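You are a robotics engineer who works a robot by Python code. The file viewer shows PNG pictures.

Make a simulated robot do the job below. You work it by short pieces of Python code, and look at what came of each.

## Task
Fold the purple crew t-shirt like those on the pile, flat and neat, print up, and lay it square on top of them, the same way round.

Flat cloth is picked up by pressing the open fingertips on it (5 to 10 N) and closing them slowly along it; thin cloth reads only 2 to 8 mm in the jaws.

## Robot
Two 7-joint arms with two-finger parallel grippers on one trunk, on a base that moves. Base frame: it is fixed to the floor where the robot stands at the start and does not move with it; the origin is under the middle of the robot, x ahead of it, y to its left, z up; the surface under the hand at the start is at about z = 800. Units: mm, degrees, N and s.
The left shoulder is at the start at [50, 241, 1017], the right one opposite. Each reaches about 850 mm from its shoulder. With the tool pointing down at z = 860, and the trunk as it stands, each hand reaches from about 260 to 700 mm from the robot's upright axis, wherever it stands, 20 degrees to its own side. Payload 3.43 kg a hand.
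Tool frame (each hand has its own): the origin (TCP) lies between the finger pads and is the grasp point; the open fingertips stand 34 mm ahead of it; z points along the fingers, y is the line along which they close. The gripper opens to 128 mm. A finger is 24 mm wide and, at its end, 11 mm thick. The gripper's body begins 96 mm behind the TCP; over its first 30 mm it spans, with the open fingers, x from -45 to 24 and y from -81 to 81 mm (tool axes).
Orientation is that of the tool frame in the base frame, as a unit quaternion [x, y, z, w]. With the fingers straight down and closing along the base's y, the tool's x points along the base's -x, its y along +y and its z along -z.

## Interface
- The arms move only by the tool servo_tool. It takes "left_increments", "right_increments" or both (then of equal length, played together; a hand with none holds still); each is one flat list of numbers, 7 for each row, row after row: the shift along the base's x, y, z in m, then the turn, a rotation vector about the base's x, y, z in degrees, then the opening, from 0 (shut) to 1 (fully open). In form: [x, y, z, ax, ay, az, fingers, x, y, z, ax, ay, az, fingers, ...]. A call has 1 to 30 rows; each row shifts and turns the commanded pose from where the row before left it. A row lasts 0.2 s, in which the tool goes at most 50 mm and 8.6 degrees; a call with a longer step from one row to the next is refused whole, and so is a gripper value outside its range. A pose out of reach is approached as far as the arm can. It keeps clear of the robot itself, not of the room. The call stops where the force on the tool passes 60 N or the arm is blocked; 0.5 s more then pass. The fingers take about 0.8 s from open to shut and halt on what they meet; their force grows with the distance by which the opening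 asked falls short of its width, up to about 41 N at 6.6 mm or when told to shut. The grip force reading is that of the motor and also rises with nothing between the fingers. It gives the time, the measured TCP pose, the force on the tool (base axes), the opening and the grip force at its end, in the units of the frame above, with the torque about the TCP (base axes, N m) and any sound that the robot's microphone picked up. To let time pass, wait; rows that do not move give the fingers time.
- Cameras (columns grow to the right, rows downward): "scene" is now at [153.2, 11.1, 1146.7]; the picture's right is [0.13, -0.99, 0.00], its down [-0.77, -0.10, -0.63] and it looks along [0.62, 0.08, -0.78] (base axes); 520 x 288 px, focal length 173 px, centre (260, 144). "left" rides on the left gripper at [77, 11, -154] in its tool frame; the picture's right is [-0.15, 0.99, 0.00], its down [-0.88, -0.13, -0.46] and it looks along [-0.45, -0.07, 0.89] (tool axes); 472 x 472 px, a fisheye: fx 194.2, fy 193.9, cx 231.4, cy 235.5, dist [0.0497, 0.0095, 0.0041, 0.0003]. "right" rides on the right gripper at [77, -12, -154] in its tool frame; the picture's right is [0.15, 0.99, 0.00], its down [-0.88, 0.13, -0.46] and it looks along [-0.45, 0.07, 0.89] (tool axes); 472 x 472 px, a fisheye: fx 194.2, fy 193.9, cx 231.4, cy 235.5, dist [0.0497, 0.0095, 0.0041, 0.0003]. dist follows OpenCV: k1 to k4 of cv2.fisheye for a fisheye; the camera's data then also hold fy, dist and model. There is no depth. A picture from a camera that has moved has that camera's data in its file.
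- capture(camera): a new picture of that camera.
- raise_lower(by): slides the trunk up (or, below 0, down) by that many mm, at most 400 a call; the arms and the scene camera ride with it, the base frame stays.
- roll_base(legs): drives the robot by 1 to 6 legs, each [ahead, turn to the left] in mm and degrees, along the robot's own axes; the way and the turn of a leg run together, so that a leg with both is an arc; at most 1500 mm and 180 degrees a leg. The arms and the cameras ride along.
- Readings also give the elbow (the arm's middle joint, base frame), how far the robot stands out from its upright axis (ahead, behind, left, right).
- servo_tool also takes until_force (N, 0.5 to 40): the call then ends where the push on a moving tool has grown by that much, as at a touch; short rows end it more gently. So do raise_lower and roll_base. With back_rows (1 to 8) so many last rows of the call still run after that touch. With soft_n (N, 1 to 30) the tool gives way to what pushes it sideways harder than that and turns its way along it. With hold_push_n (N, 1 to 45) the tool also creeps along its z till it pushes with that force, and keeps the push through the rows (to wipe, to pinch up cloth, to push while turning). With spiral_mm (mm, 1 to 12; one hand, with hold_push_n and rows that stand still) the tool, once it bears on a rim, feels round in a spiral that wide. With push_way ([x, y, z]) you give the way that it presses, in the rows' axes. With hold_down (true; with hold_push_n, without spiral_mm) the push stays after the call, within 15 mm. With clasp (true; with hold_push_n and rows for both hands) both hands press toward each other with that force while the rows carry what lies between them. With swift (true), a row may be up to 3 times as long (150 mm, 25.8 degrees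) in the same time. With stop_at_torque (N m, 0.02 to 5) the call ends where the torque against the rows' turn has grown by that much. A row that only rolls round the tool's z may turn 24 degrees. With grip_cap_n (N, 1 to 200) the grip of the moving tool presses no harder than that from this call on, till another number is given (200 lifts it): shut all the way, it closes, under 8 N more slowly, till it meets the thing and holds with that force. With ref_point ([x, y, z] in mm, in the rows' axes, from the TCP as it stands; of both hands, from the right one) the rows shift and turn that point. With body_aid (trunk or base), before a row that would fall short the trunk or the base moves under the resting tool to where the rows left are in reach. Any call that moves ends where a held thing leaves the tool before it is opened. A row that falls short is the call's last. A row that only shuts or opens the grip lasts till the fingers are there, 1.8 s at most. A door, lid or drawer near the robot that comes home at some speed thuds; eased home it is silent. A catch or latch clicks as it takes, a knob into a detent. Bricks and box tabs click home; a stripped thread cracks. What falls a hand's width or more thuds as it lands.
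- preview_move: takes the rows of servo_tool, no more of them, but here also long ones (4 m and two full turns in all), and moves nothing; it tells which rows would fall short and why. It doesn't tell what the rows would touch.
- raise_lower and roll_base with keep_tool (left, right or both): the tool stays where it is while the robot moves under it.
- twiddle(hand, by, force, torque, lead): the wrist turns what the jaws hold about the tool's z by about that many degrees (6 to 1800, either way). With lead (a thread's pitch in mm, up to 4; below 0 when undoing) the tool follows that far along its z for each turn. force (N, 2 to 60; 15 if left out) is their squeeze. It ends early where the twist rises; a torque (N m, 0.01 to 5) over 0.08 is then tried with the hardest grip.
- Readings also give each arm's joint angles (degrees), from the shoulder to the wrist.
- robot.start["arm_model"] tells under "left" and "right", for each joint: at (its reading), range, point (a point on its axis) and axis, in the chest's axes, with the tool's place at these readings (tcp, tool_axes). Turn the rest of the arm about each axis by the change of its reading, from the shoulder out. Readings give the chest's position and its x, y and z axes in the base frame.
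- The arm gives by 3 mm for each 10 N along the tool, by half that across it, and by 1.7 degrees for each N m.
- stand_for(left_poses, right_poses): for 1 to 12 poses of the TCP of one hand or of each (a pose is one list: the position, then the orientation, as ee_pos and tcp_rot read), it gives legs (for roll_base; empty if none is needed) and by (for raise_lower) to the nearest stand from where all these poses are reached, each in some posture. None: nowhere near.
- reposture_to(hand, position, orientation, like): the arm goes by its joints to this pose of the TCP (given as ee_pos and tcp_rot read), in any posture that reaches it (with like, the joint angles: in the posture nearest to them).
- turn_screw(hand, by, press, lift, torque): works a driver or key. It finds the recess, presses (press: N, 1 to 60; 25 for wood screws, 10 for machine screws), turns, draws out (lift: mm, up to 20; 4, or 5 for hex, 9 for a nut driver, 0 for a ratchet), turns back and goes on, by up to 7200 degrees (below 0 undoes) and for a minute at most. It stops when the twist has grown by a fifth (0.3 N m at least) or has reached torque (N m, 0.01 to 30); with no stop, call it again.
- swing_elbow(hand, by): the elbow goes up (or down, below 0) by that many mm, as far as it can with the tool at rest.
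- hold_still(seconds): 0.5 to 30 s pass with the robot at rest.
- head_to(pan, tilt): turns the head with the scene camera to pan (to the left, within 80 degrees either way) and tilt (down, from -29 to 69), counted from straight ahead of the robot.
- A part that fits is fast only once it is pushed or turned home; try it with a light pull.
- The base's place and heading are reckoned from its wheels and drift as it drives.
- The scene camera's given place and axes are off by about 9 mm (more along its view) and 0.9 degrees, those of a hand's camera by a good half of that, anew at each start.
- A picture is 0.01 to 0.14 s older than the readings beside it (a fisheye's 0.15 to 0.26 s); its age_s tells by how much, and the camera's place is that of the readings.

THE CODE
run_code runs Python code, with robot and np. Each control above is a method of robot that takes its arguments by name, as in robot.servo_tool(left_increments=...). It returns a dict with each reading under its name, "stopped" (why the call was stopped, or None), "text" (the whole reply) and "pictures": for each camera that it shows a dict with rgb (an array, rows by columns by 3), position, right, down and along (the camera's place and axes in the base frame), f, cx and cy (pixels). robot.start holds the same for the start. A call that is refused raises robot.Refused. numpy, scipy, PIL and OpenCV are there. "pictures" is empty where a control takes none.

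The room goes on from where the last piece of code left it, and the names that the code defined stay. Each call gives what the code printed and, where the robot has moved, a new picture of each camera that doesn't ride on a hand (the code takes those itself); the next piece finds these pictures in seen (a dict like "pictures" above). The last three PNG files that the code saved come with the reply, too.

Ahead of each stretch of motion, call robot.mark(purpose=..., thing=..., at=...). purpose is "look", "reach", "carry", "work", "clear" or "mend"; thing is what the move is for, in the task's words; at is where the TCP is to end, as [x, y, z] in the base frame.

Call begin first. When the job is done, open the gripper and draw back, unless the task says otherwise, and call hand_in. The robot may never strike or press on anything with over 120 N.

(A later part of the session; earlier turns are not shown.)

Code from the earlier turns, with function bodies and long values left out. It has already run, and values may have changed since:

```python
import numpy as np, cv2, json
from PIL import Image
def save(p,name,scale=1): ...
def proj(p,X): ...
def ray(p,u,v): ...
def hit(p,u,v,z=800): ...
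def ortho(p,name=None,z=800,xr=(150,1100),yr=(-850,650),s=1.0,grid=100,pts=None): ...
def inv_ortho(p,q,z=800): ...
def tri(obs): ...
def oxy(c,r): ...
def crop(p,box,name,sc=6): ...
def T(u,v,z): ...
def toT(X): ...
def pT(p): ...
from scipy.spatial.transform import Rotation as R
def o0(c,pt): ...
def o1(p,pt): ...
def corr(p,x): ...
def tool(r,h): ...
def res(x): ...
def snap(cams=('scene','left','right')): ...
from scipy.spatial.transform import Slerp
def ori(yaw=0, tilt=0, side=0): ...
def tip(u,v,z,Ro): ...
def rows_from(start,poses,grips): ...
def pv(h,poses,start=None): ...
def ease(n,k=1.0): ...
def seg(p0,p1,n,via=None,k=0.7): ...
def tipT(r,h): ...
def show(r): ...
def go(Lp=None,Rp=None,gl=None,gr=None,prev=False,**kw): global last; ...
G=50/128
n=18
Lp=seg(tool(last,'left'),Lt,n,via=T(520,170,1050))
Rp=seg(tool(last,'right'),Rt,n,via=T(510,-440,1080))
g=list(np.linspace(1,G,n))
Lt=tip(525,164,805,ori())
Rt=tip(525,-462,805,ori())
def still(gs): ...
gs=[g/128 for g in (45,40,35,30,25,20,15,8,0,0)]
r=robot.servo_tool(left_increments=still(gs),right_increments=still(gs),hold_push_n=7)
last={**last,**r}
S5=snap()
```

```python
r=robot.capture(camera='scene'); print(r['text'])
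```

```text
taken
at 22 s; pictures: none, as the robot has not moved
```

```python
VL,VR=164,-463
Lt=tip(532,VL,870,ori(0,2)); Rt=tip(532,VR,870,ori(0,2))
robot.mark(purpose='work',thing='purple crew t-shirt',at=tip(630,VL,1075,ori(0,15))[0].tolist())
go(seg(tool(last,'left'),Lt,5),seg(tool(last,'right'),Rt,5),0,0)
S6=snap()
save(S6['left'],'a.png',2); save(S6['right'],'b.png',2); crop(S6['scene'],(100,40,400,260),'c.png',4)
```

```text
left_increments 5 max step 18.6 0.5
right_increments 5 max step 18.6 0.5
t 23.2 stopped None
left tip [531.3 164.5 865.4] F [ 0.2 -2.8 -1.8] gap 3.5 grip 41.2 q [106.6, 23.8, -118.3, 80.9, 107.7, -71.3, -41.5]
right tip [ 531.6 -463.5  866.3] F [ 0.4  1.3 -0.3] gap 3.5 grip 41.6 q [109.0, 61.0, -121.9, 72.5, -76.8, 76.9, -80.0]
left joints allow a turn about the tool's z of: [130.0, -220.0] | right joints allow a turn about the tool's z of: [250.0, -90.0] | trunk travel left (down, up): [-319.0, 82.0] | robot x, y, heading: [1.8, 0.7, 24.8] | stands out: [600.0, 280.0, 420.0, 570.0] | chest position: [0.2, 0.1, 1147.7]
at 23 s; pictures: scene, a.png, b.png, c.png
```

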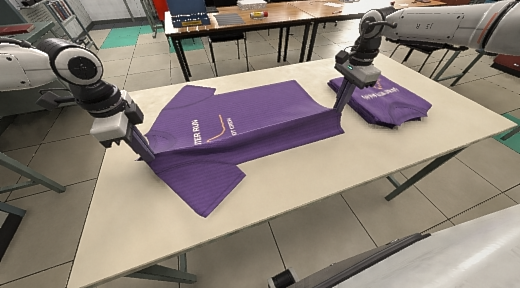

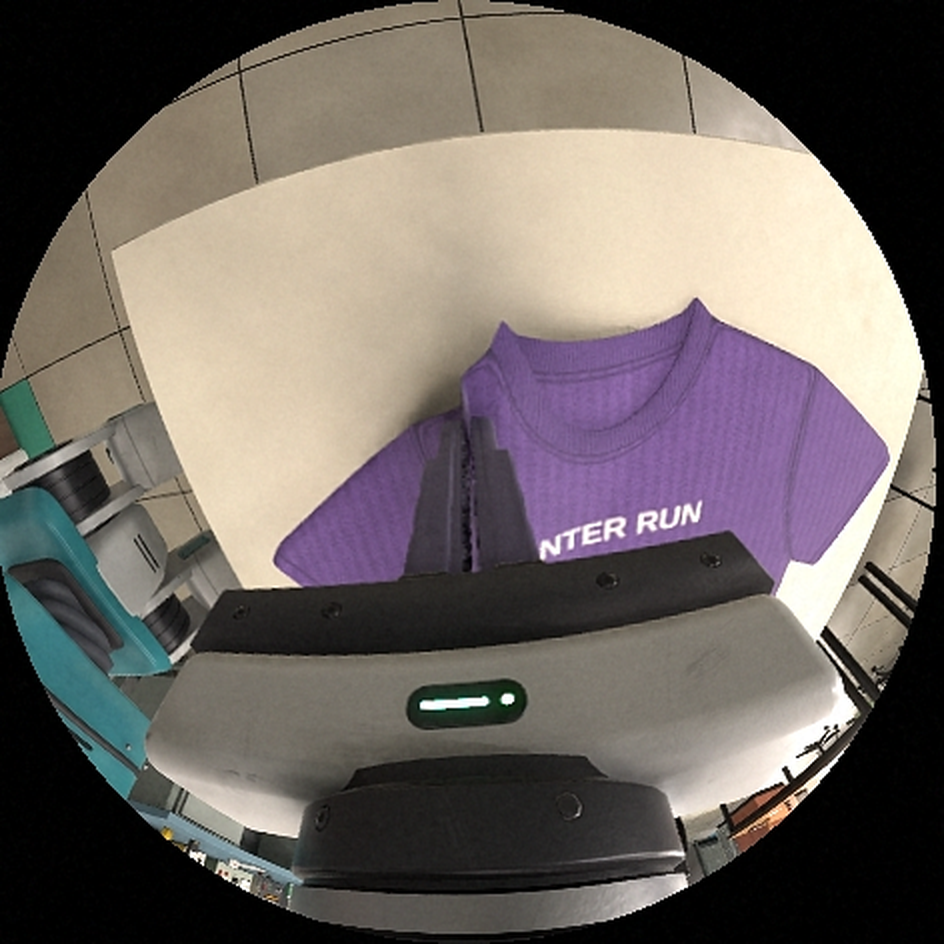

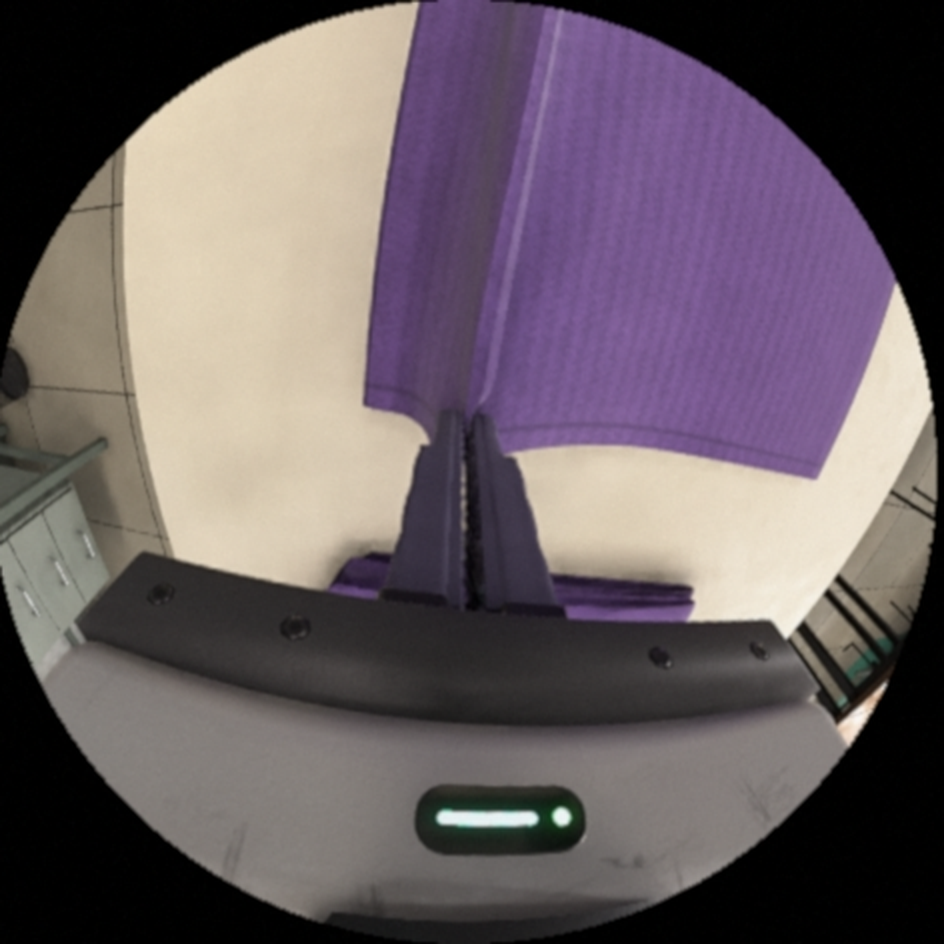

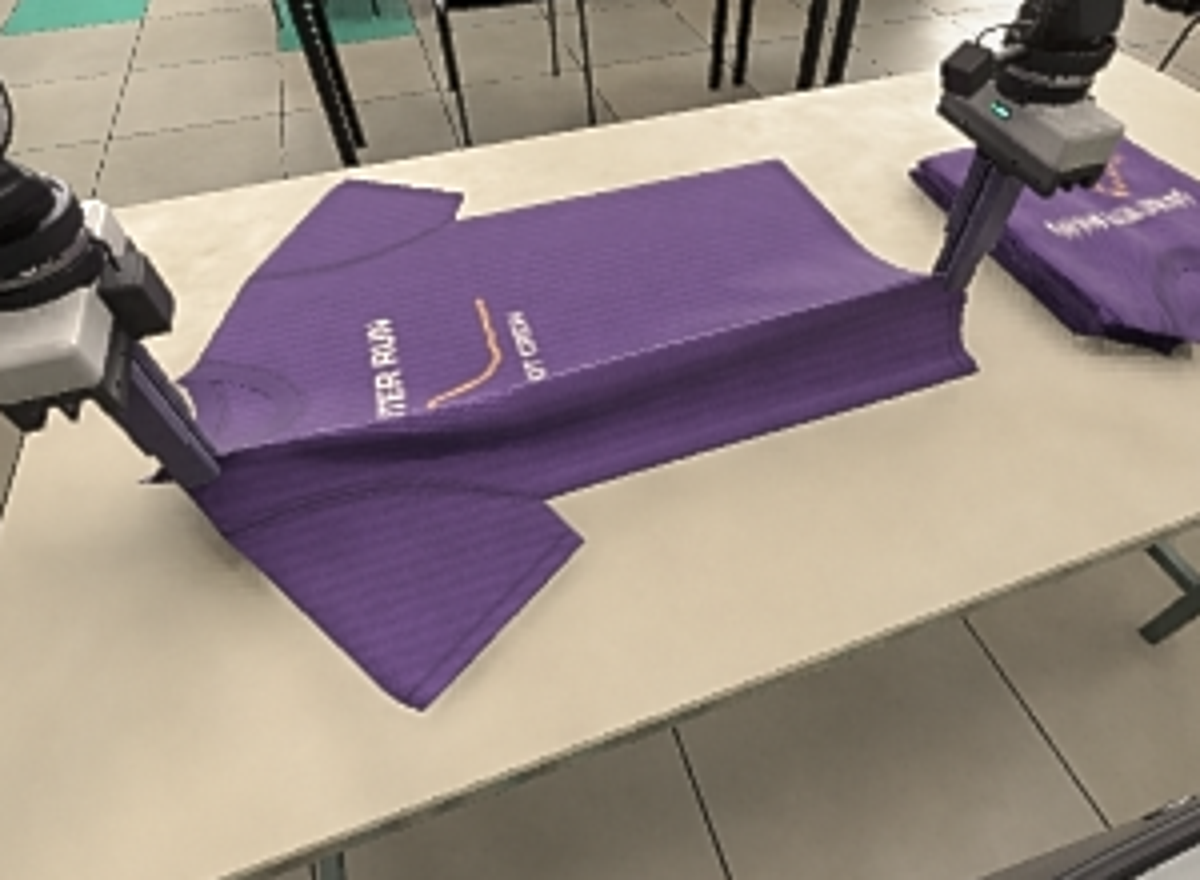

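```python
VL,VR=165,-464
Lt=tip(630,VL,1070,ori(0,12)); Rt=tip(630,VR,1070,ori(0,12))
n=14
go(seg(tool(last,'left'),Lt,n,via=T(560,VL,1020),k=0.9),seg(tool(last,'right'),Rt,n,via=T(560,VR,1020),k=0.9),0,0)
S7=snap()
save(S7['left'],'a.png',2); save(S7['right'],'b.png',2); save(S7['scene'],'c.png',3)
```

```text
left_increments 14 max step 24.3 1.1
right_increments 14 max step 24.1 1.1
t 27.1 stopped None
left tip [ 629.5  165.9 1069.7] F [ 0.2 -1.6 -1.8] gap 3.5 grip 41.4 q [117.2, 13.1, -108.8, 49.8, 111.3, -88.2, -58.5]
right tip [ 629.7 -463.2 1069.9] F [ 0.9  1.5 -0.2] gap 3.5 grip 41.0 q [118.0, 42.0, -112.5, 37.7, -74.0, 92.2, -94.1]
left joints allow a turn about the tool's z of: [110.0, -240.0] | right joints allow a turn about the tool's z of: [270.0, -70.0] | trunk travel left (down, up): [-319.0, 82.0] | robot x, y, heading: [1.8, 0.7, 24.8] | stands out: [670.0, 280.0, 360.0, 530.0] | chest position: [0.2, 0.1, 1147.6]
at 27 s; pictures: scene, a.png, b.png, c.png
```

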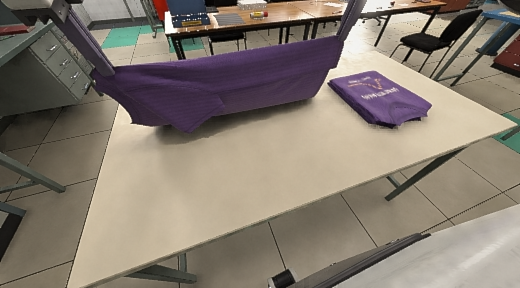

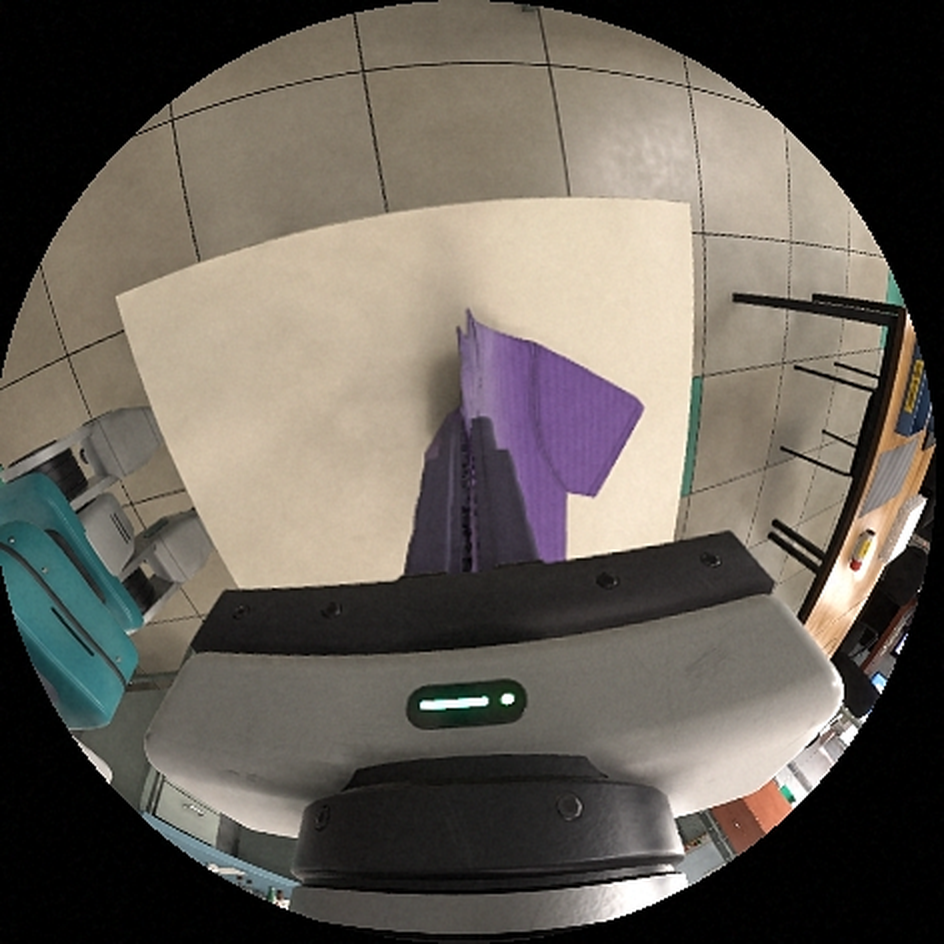

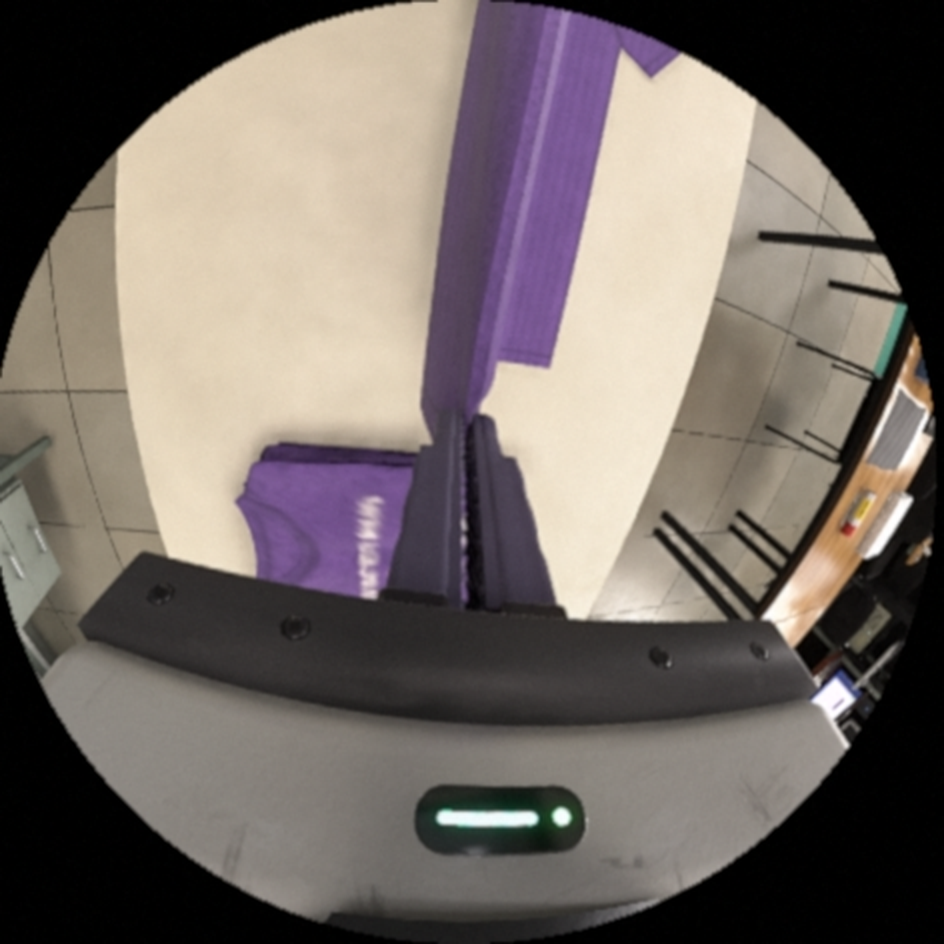

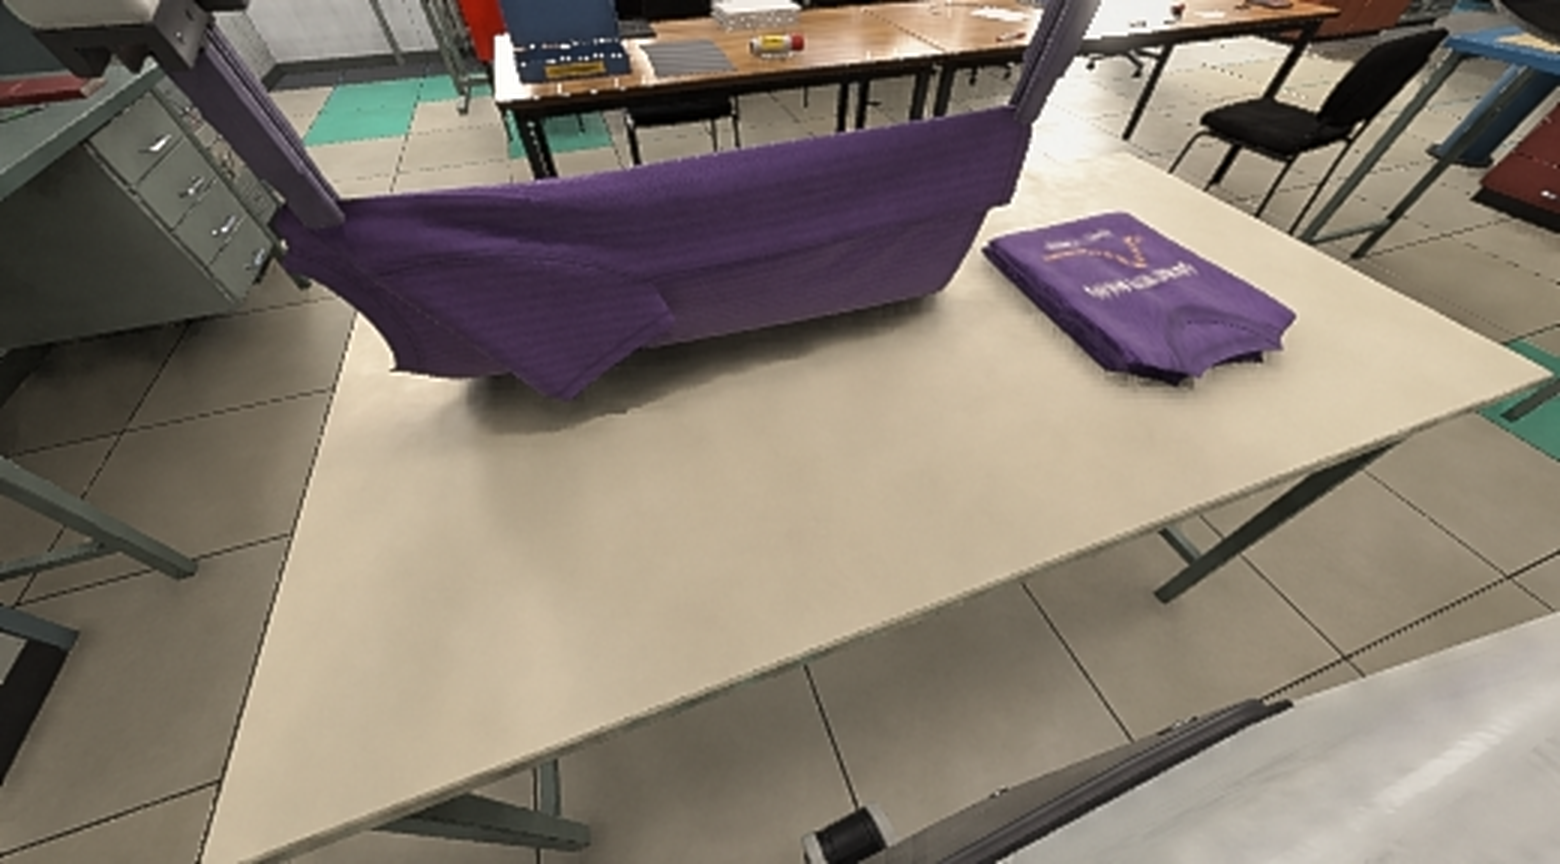

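```python
print([toT(T(*hit(S7['scene'],565/3,398/3,z=zz))).round() for zz in (800,820,840,860)])
Lt=tip(352,VL,815,ori(0,25)); Rt=tip(352,VR,815,ori(0,25))
n=24
Lp=seg(tool(last,'left'),Lt,n,via=T(580,VL,1030),k=0.6); Rp=seg(tool(last,'right'),Rt,n,via=T(580,VR,1030),k=0.6)
print(np.array([toT(p+Ro.apply([0,0,34]))[[0,2]] for p,Ro in Lp]).round().tolist())
r=go(Lp,Rp,0,0,prev=True)
if 'every row' in r['text']:
    robot.mark(purpose='work',thing='purple crew t-shirt',at=Lt[0].tolist())
    go(Lp,Rp,0,0)
    S8=snap()
    save(S8['left'],'a.png',2); save(S8['right'],'b.png',2); ortho(S8['scene'],'c.png',z=806,xr=(230,900),yr=(-650,350),s=1.5)
```

```text
[array([670.,  68., 800.]), array([648.,  64., 820.]), array([626.,  60., 840.]), array([604.,  56., 860.])]
[[628.0, 1067.0], [626.0, 1063.0], [623.0, 1059.0], [619.0, 1053.0], [614.0, 1046.0], [608.0, 1039.0], [600.0, 1030.0], [592.0, 1020.0], [581.0, 1009.0], [569.0, 997.0], [556.0, 984.0], [541.0, 970.0], [525.0, 955.0], [508.0, 940.0], [490.0, 925.0], [471.0, 910.0], [453.0, 894.0], [435.0, 880.0], [417.0, 866.0], [401.0, 853.0], [386.0, 841.0], [372.0, 831.0], [361.0, 822.0], [352.0, 815.0]]
left_increments 24 max step 24.3 0.7
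right_increments 24 max step 24.3 0.7
every row is in reach
left_increments 24 max step 24.3 0.7
right_increments 24 max step 24.3 0.7
t 32.9 stopped None
left tip [351.9 164.9 815.6] F [ 2.5 -1.6 -1.5] gap 3.5 grip 41.3 q [104.4, 37.5, -128.4, 143.5, 46.6, -71.5, 23.9]
right tip [ 352.5 -464.5  815.9] F [ 1.7  0.7 -0.3] gap 3.5 grip 41.0 q [117.7, 122.3, -125.7, 128.6, -114.6, 65.7, -75.0]
left joints allow a turn about the tool's z of: [210.0, -210.0] | right joints allow a turn about the tool's z of: [260.0, -100.0] | trunk travel left (down, up): [-319.0, 82.0] | robot x, y, heading: [1.8, 0.7, 24.8] | stands out: [370.0, 280.0, 490.0, 580.0] | chest position: [0.1, 0.0, 1147.8]
at 33 s; pictures: scene, a.png, b.png, c.png
```

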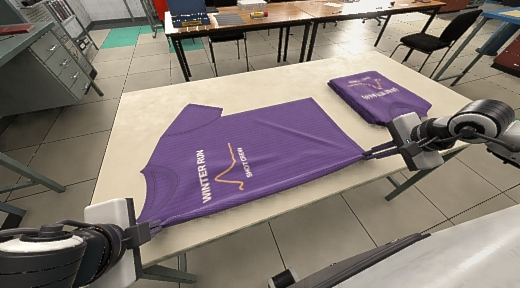

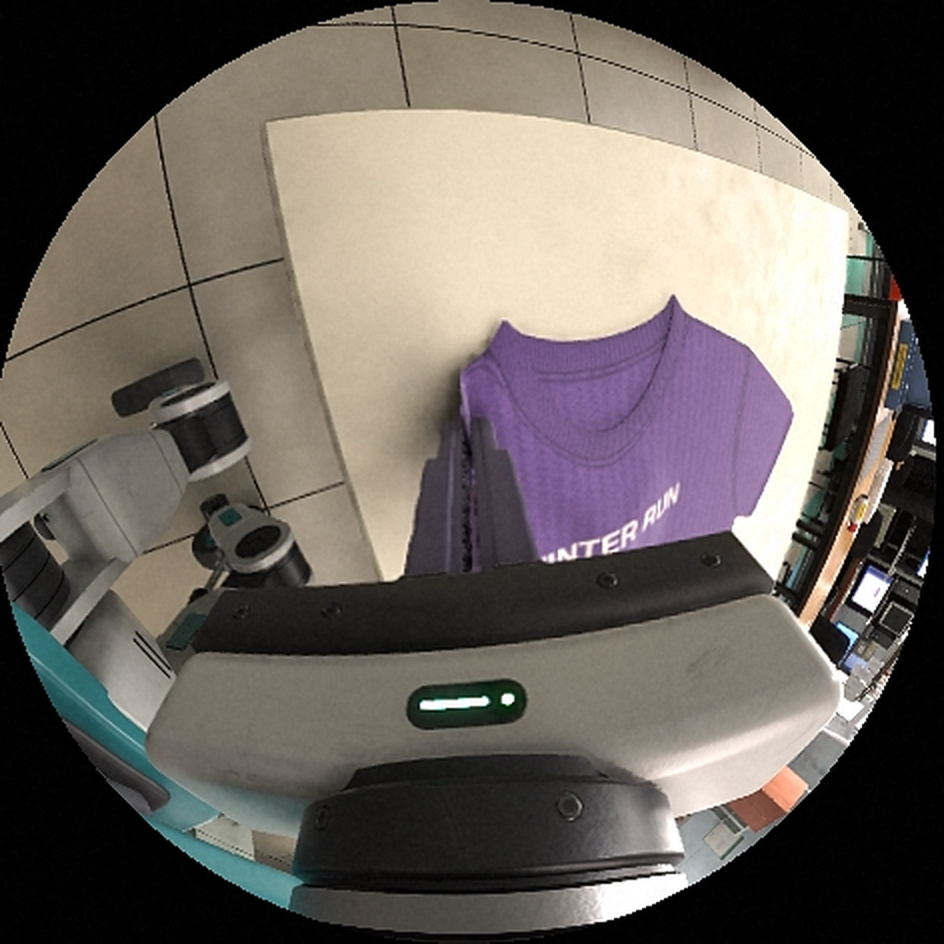

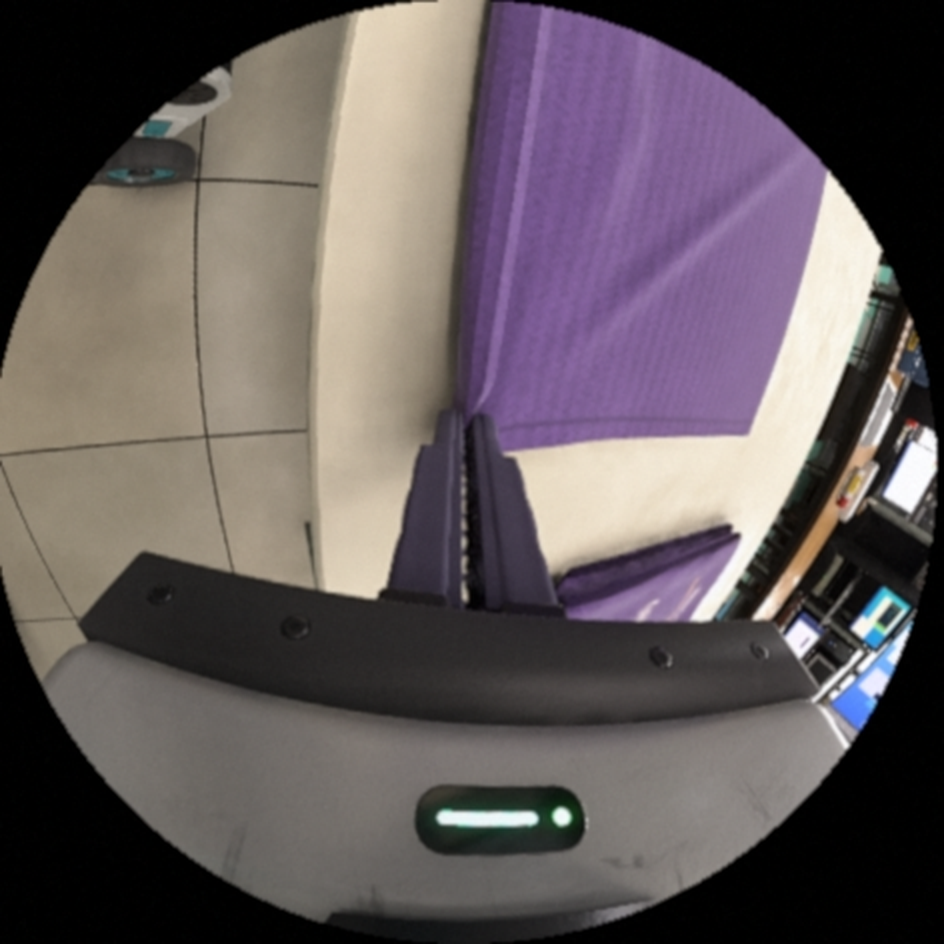

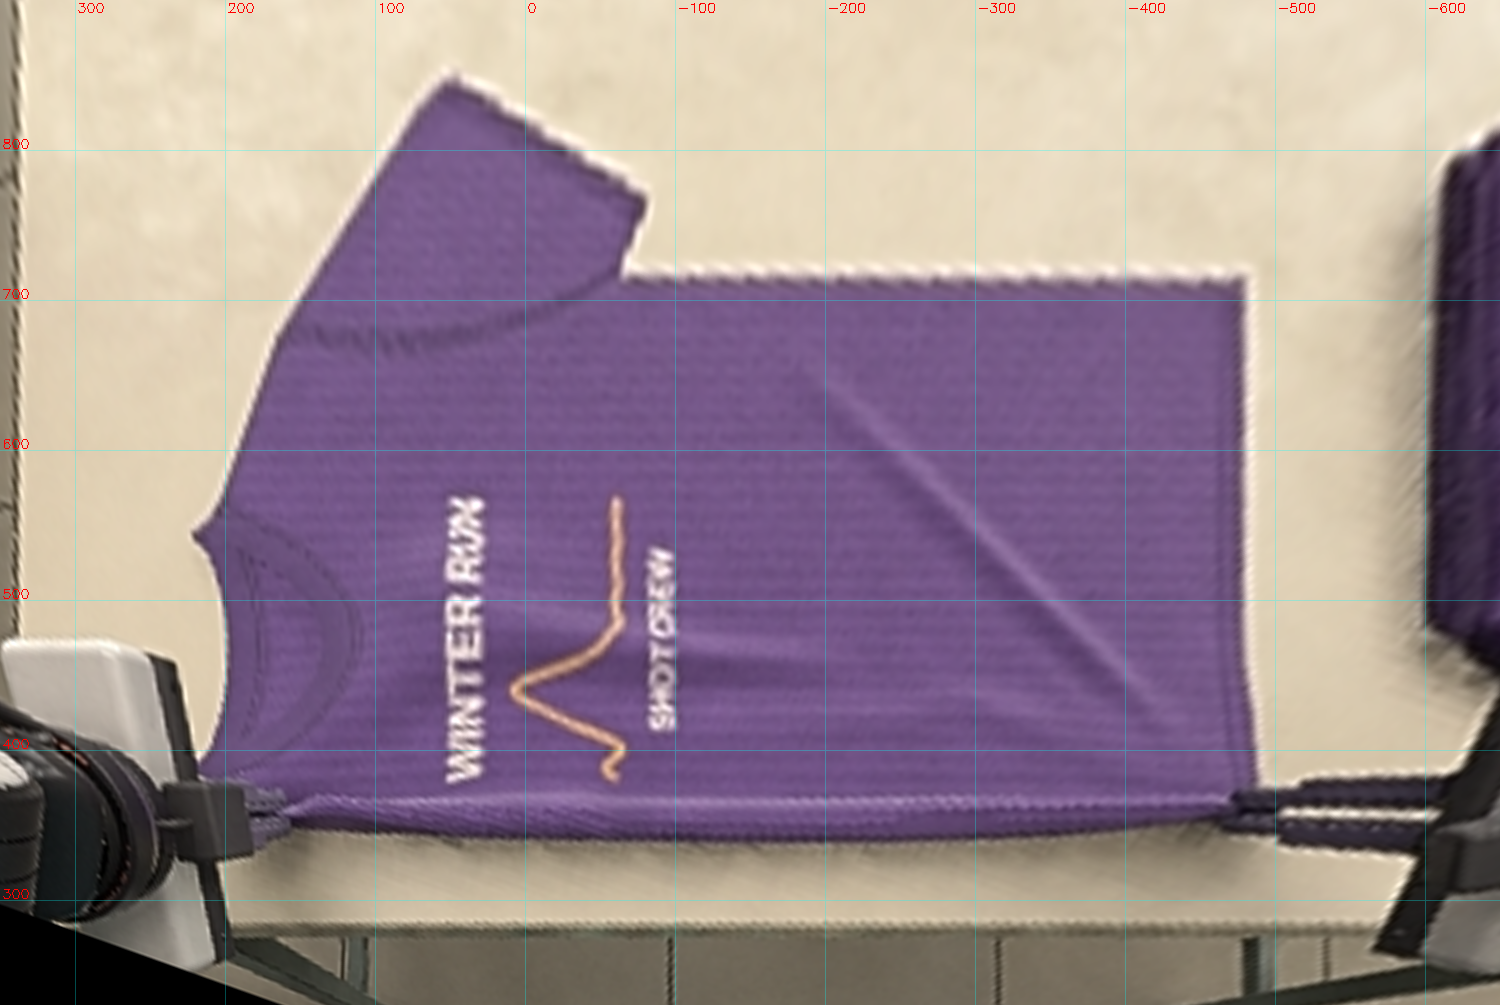

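```python
Lt=tip(349,VL,821,ori(0,21)); Rt=tip(349,VR,821,ori(0,21))
robot.mark(purpose='clear',thing='purple crew t-shirt',at=Lt[0].tolist())
gs=[12/128,22/128,32/128,40/128,40/128]
go(seg(tool(last,'left'),Lt,5),seg(tool(last,'right'),Rt,5),gs,gs)
S9=snap()
save(S9['left'],'a.png',2); save(S9['right'],'b.png',2); ortho(S9['scene'],'c.png',z=806,xr=(230,900),yr=(-650,350),s=1.5)
```

```text
left_increments 5 max step 1.8 1.2
right_increments 5 max step 1.7 1.1
t 34.4 stopped None
left tip [349.7 165.2 820.7] F [ 0.2 -1.3 -2.5] gap 40.3 grip 0.1 q [106.8, 37.8, -126.7, 141.7, 55.0, -69.2, 19.3]
right tip [ 349.1 -464.2  820.9] F [ 1.2  1.7 -1.3] gap 40.0 grip 0.1 q [117.3, 118.9, -123.9, 127.6, -111.5, 69.8, -74.4]
left joints allow a turn about the tool's z of: [210.0, -190.0] | right joints allow a turn about the tool's z of: [260.0, -100.0] | trunk travel left (down, up): [-319.0, 82.0] | robot x, y, heading: [1.8, 0.7, 24.8] | stands out: [390.0, 280.0, 490.0, 580.0] | chest position: [-0.1, 0.0, 1147.8]
at 34 s; pictures: scene, a.png, b.png, c.png
```

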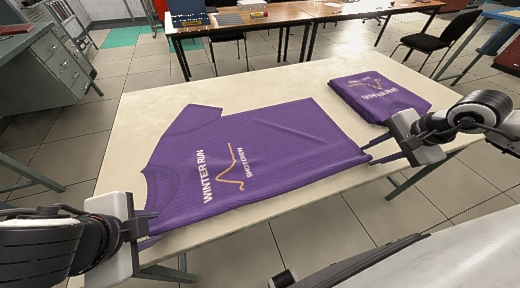

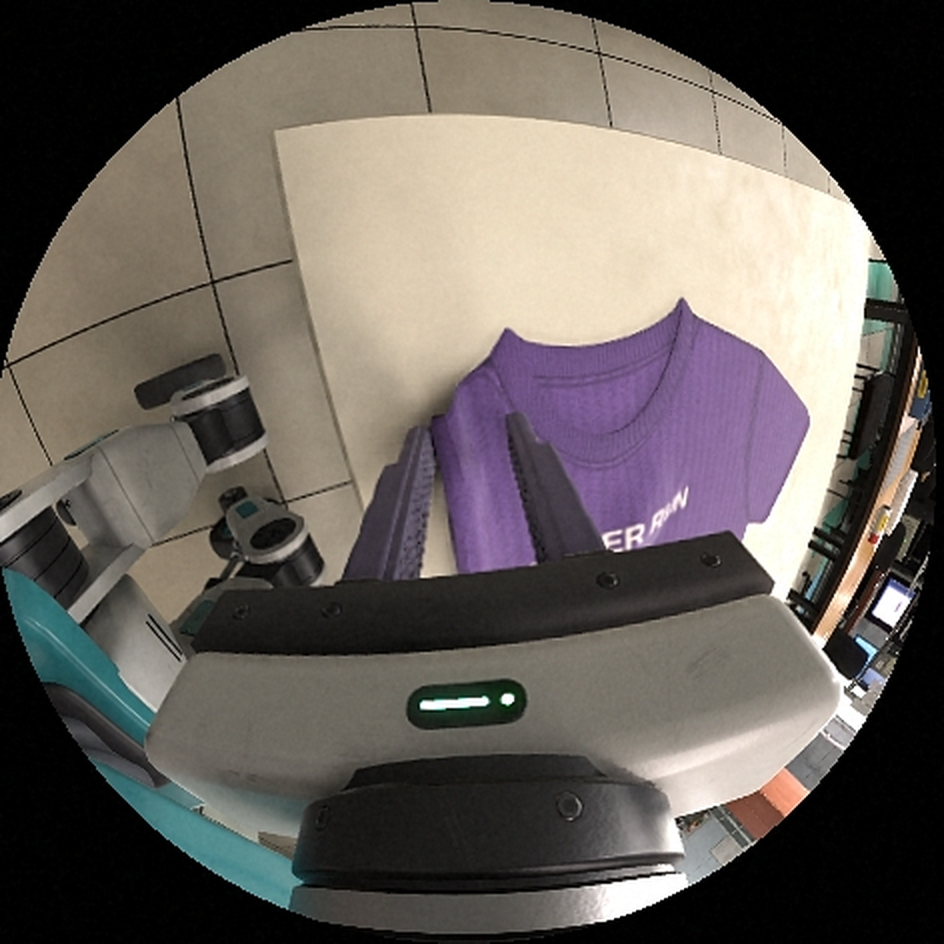

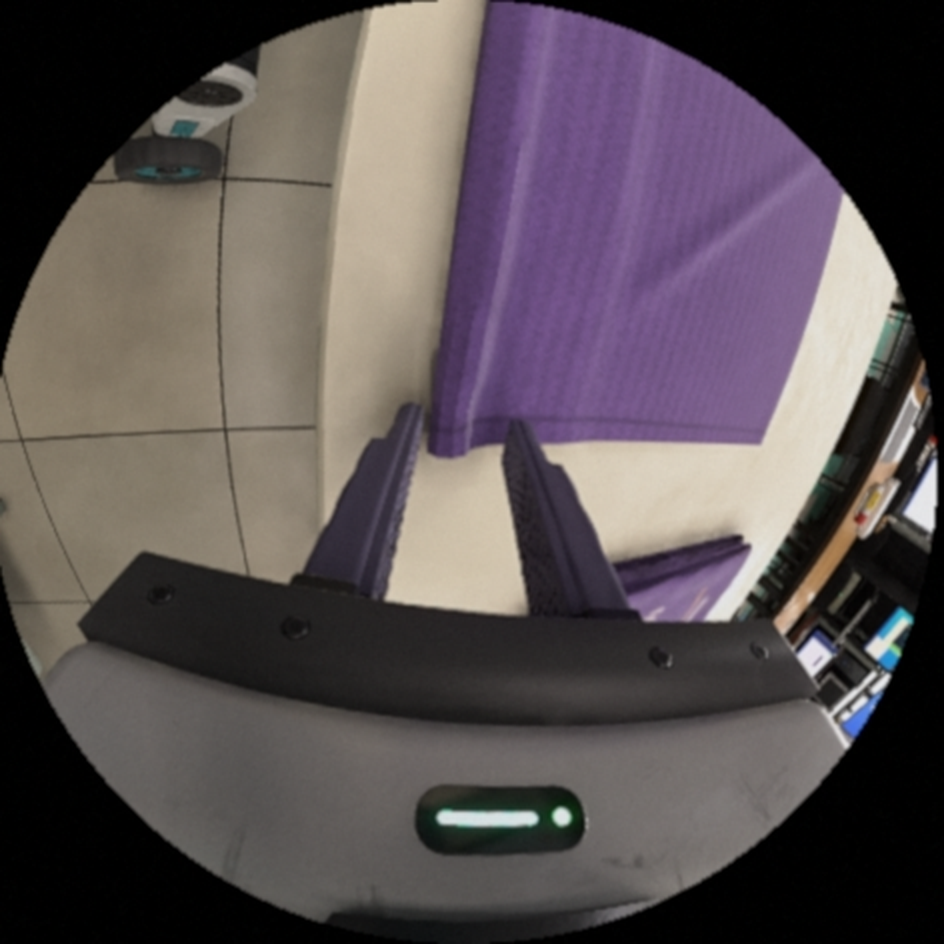

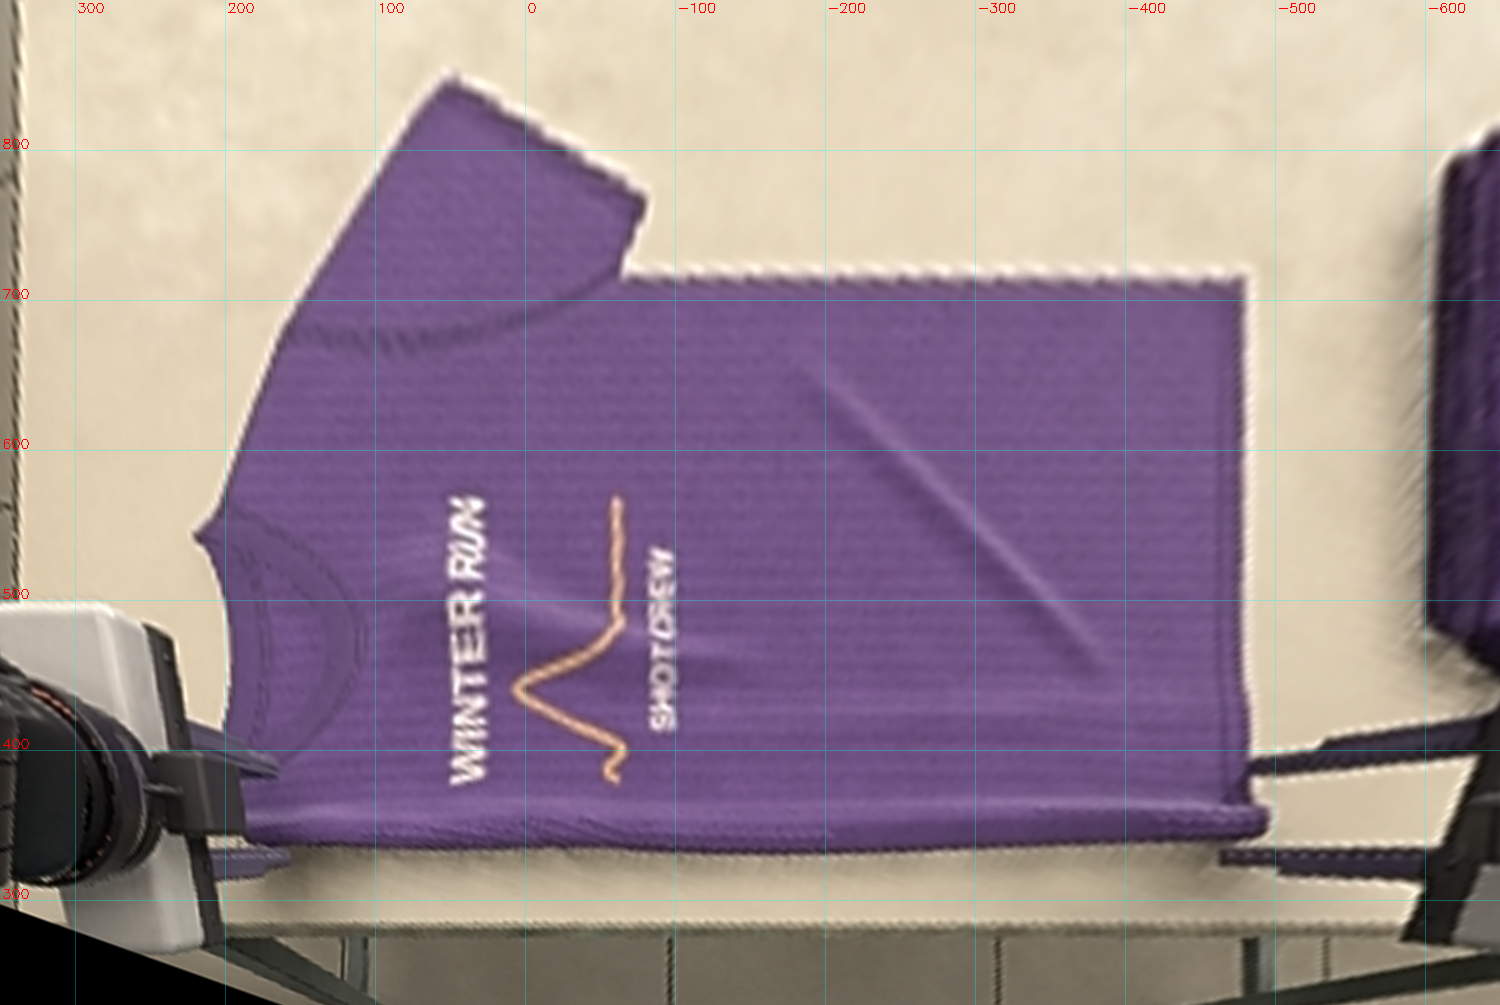

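```python
Lt=tip(490,205,885,ori(5,0)); Rt=tip(540,-412,885,ori(5,0))
n=10
Lp=seg(tool(last,'left'),Lt,n,via=T(335,VL,935)); Rp=seg(tool(last,'right'),Rt,n,via=T(335,VR,935))
g=list(np.linspace(43/128,G,n)); g=[40/128]*4+[45/128]*2+[G]*4
r=go(Lp,Rp,g,g,prev=True)
if 'every row' in r['text']:
    robot.mark(purpose='reach',thing='purple crew t-shirt',at=tip(612,163,825,ori())[0].tolist())
    go(Lp,Rp,g,g)
    r=robot.roll_base(legs=[[98,-5.5]]); last={**last,**r}; show(r)
    S10=snap()
    a=ortho(S10['left'],z=805,xr=(280,880),yr=(-100,300),s=1.8,grid=50)
    b=ortho(S10['right'],z=805,xr=(280,880),yr=(-620,-220),s=1.8,grid=50)
    Image.fromarray(np.hstack([a,b])).save('a.png')
    save(S10['left'],'b.png',2); ortho(S10['scene'],'c.png',z=806,xr=(230,900),yr=(-650,350),s=1.5)
```

```text
left_increments 10 max step 28.7 3.0
right_increments 10 max step 37.9 3.0
every row is in reach
left_increments 10 max step 28.7 3.0
right_increments 10 max step 37.9 3.0
t 37.0 stopped None
left tip [489.7 205.2 884.6] F [ 2.  -1.8 -1.6] gap 50.6 grip 0.1 q [109.0, 34.6, -115.8, 91.9, 105.9, -75.4, -35.6]
right tip [ 539.8 -411.4  885.2] F [ 0.3  2.  -0.3] gap 50.2 grip 0.1 q [110.0, 55.6, -120.6, 74.3, -75.5, 80.1, -78.3]
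left joints allow a turn about the tool's z of: [130.0, -220.0] | right joints allow a turn about the tool's z of: [250.0, -90.0] | trunk travel left (down, up): [-319.0, 82.0] | robot x, y, heading: [1.8, 0.7, 24.8] | stands out: [590.0, 280.0, 480.0, 550.0] | chest position: [-0.0, 0.0, 1147.5]
t 38.4 stopped None
left tip [605.9 157.1 885. ] F [ 1.3 -0.6 -0.2] gap 50.6 grip 0.0 q [109.0, 34.6, -115.7, 91.9, 106.0, -75.5, -35.5]
right tip [ 597.3 -461.5  884. ] F [ 0.8  2.4 -0.4] gap 50.2 grip 0.1 q [109.8, 55.6, -120.6, 74.1, -75.4, 80.1, -78.4]
trunk travel left (down, up): [-319.0, 82.0] | robot x, y, heading: [90.2, 34.7, 19.2] | stands out: [590.0, 280.0, 470.0, 560.0] | chest position: [92.1, 37.0, 1147.4]
at 38 s; pictures: scene, a.png, b.png, c.png
```

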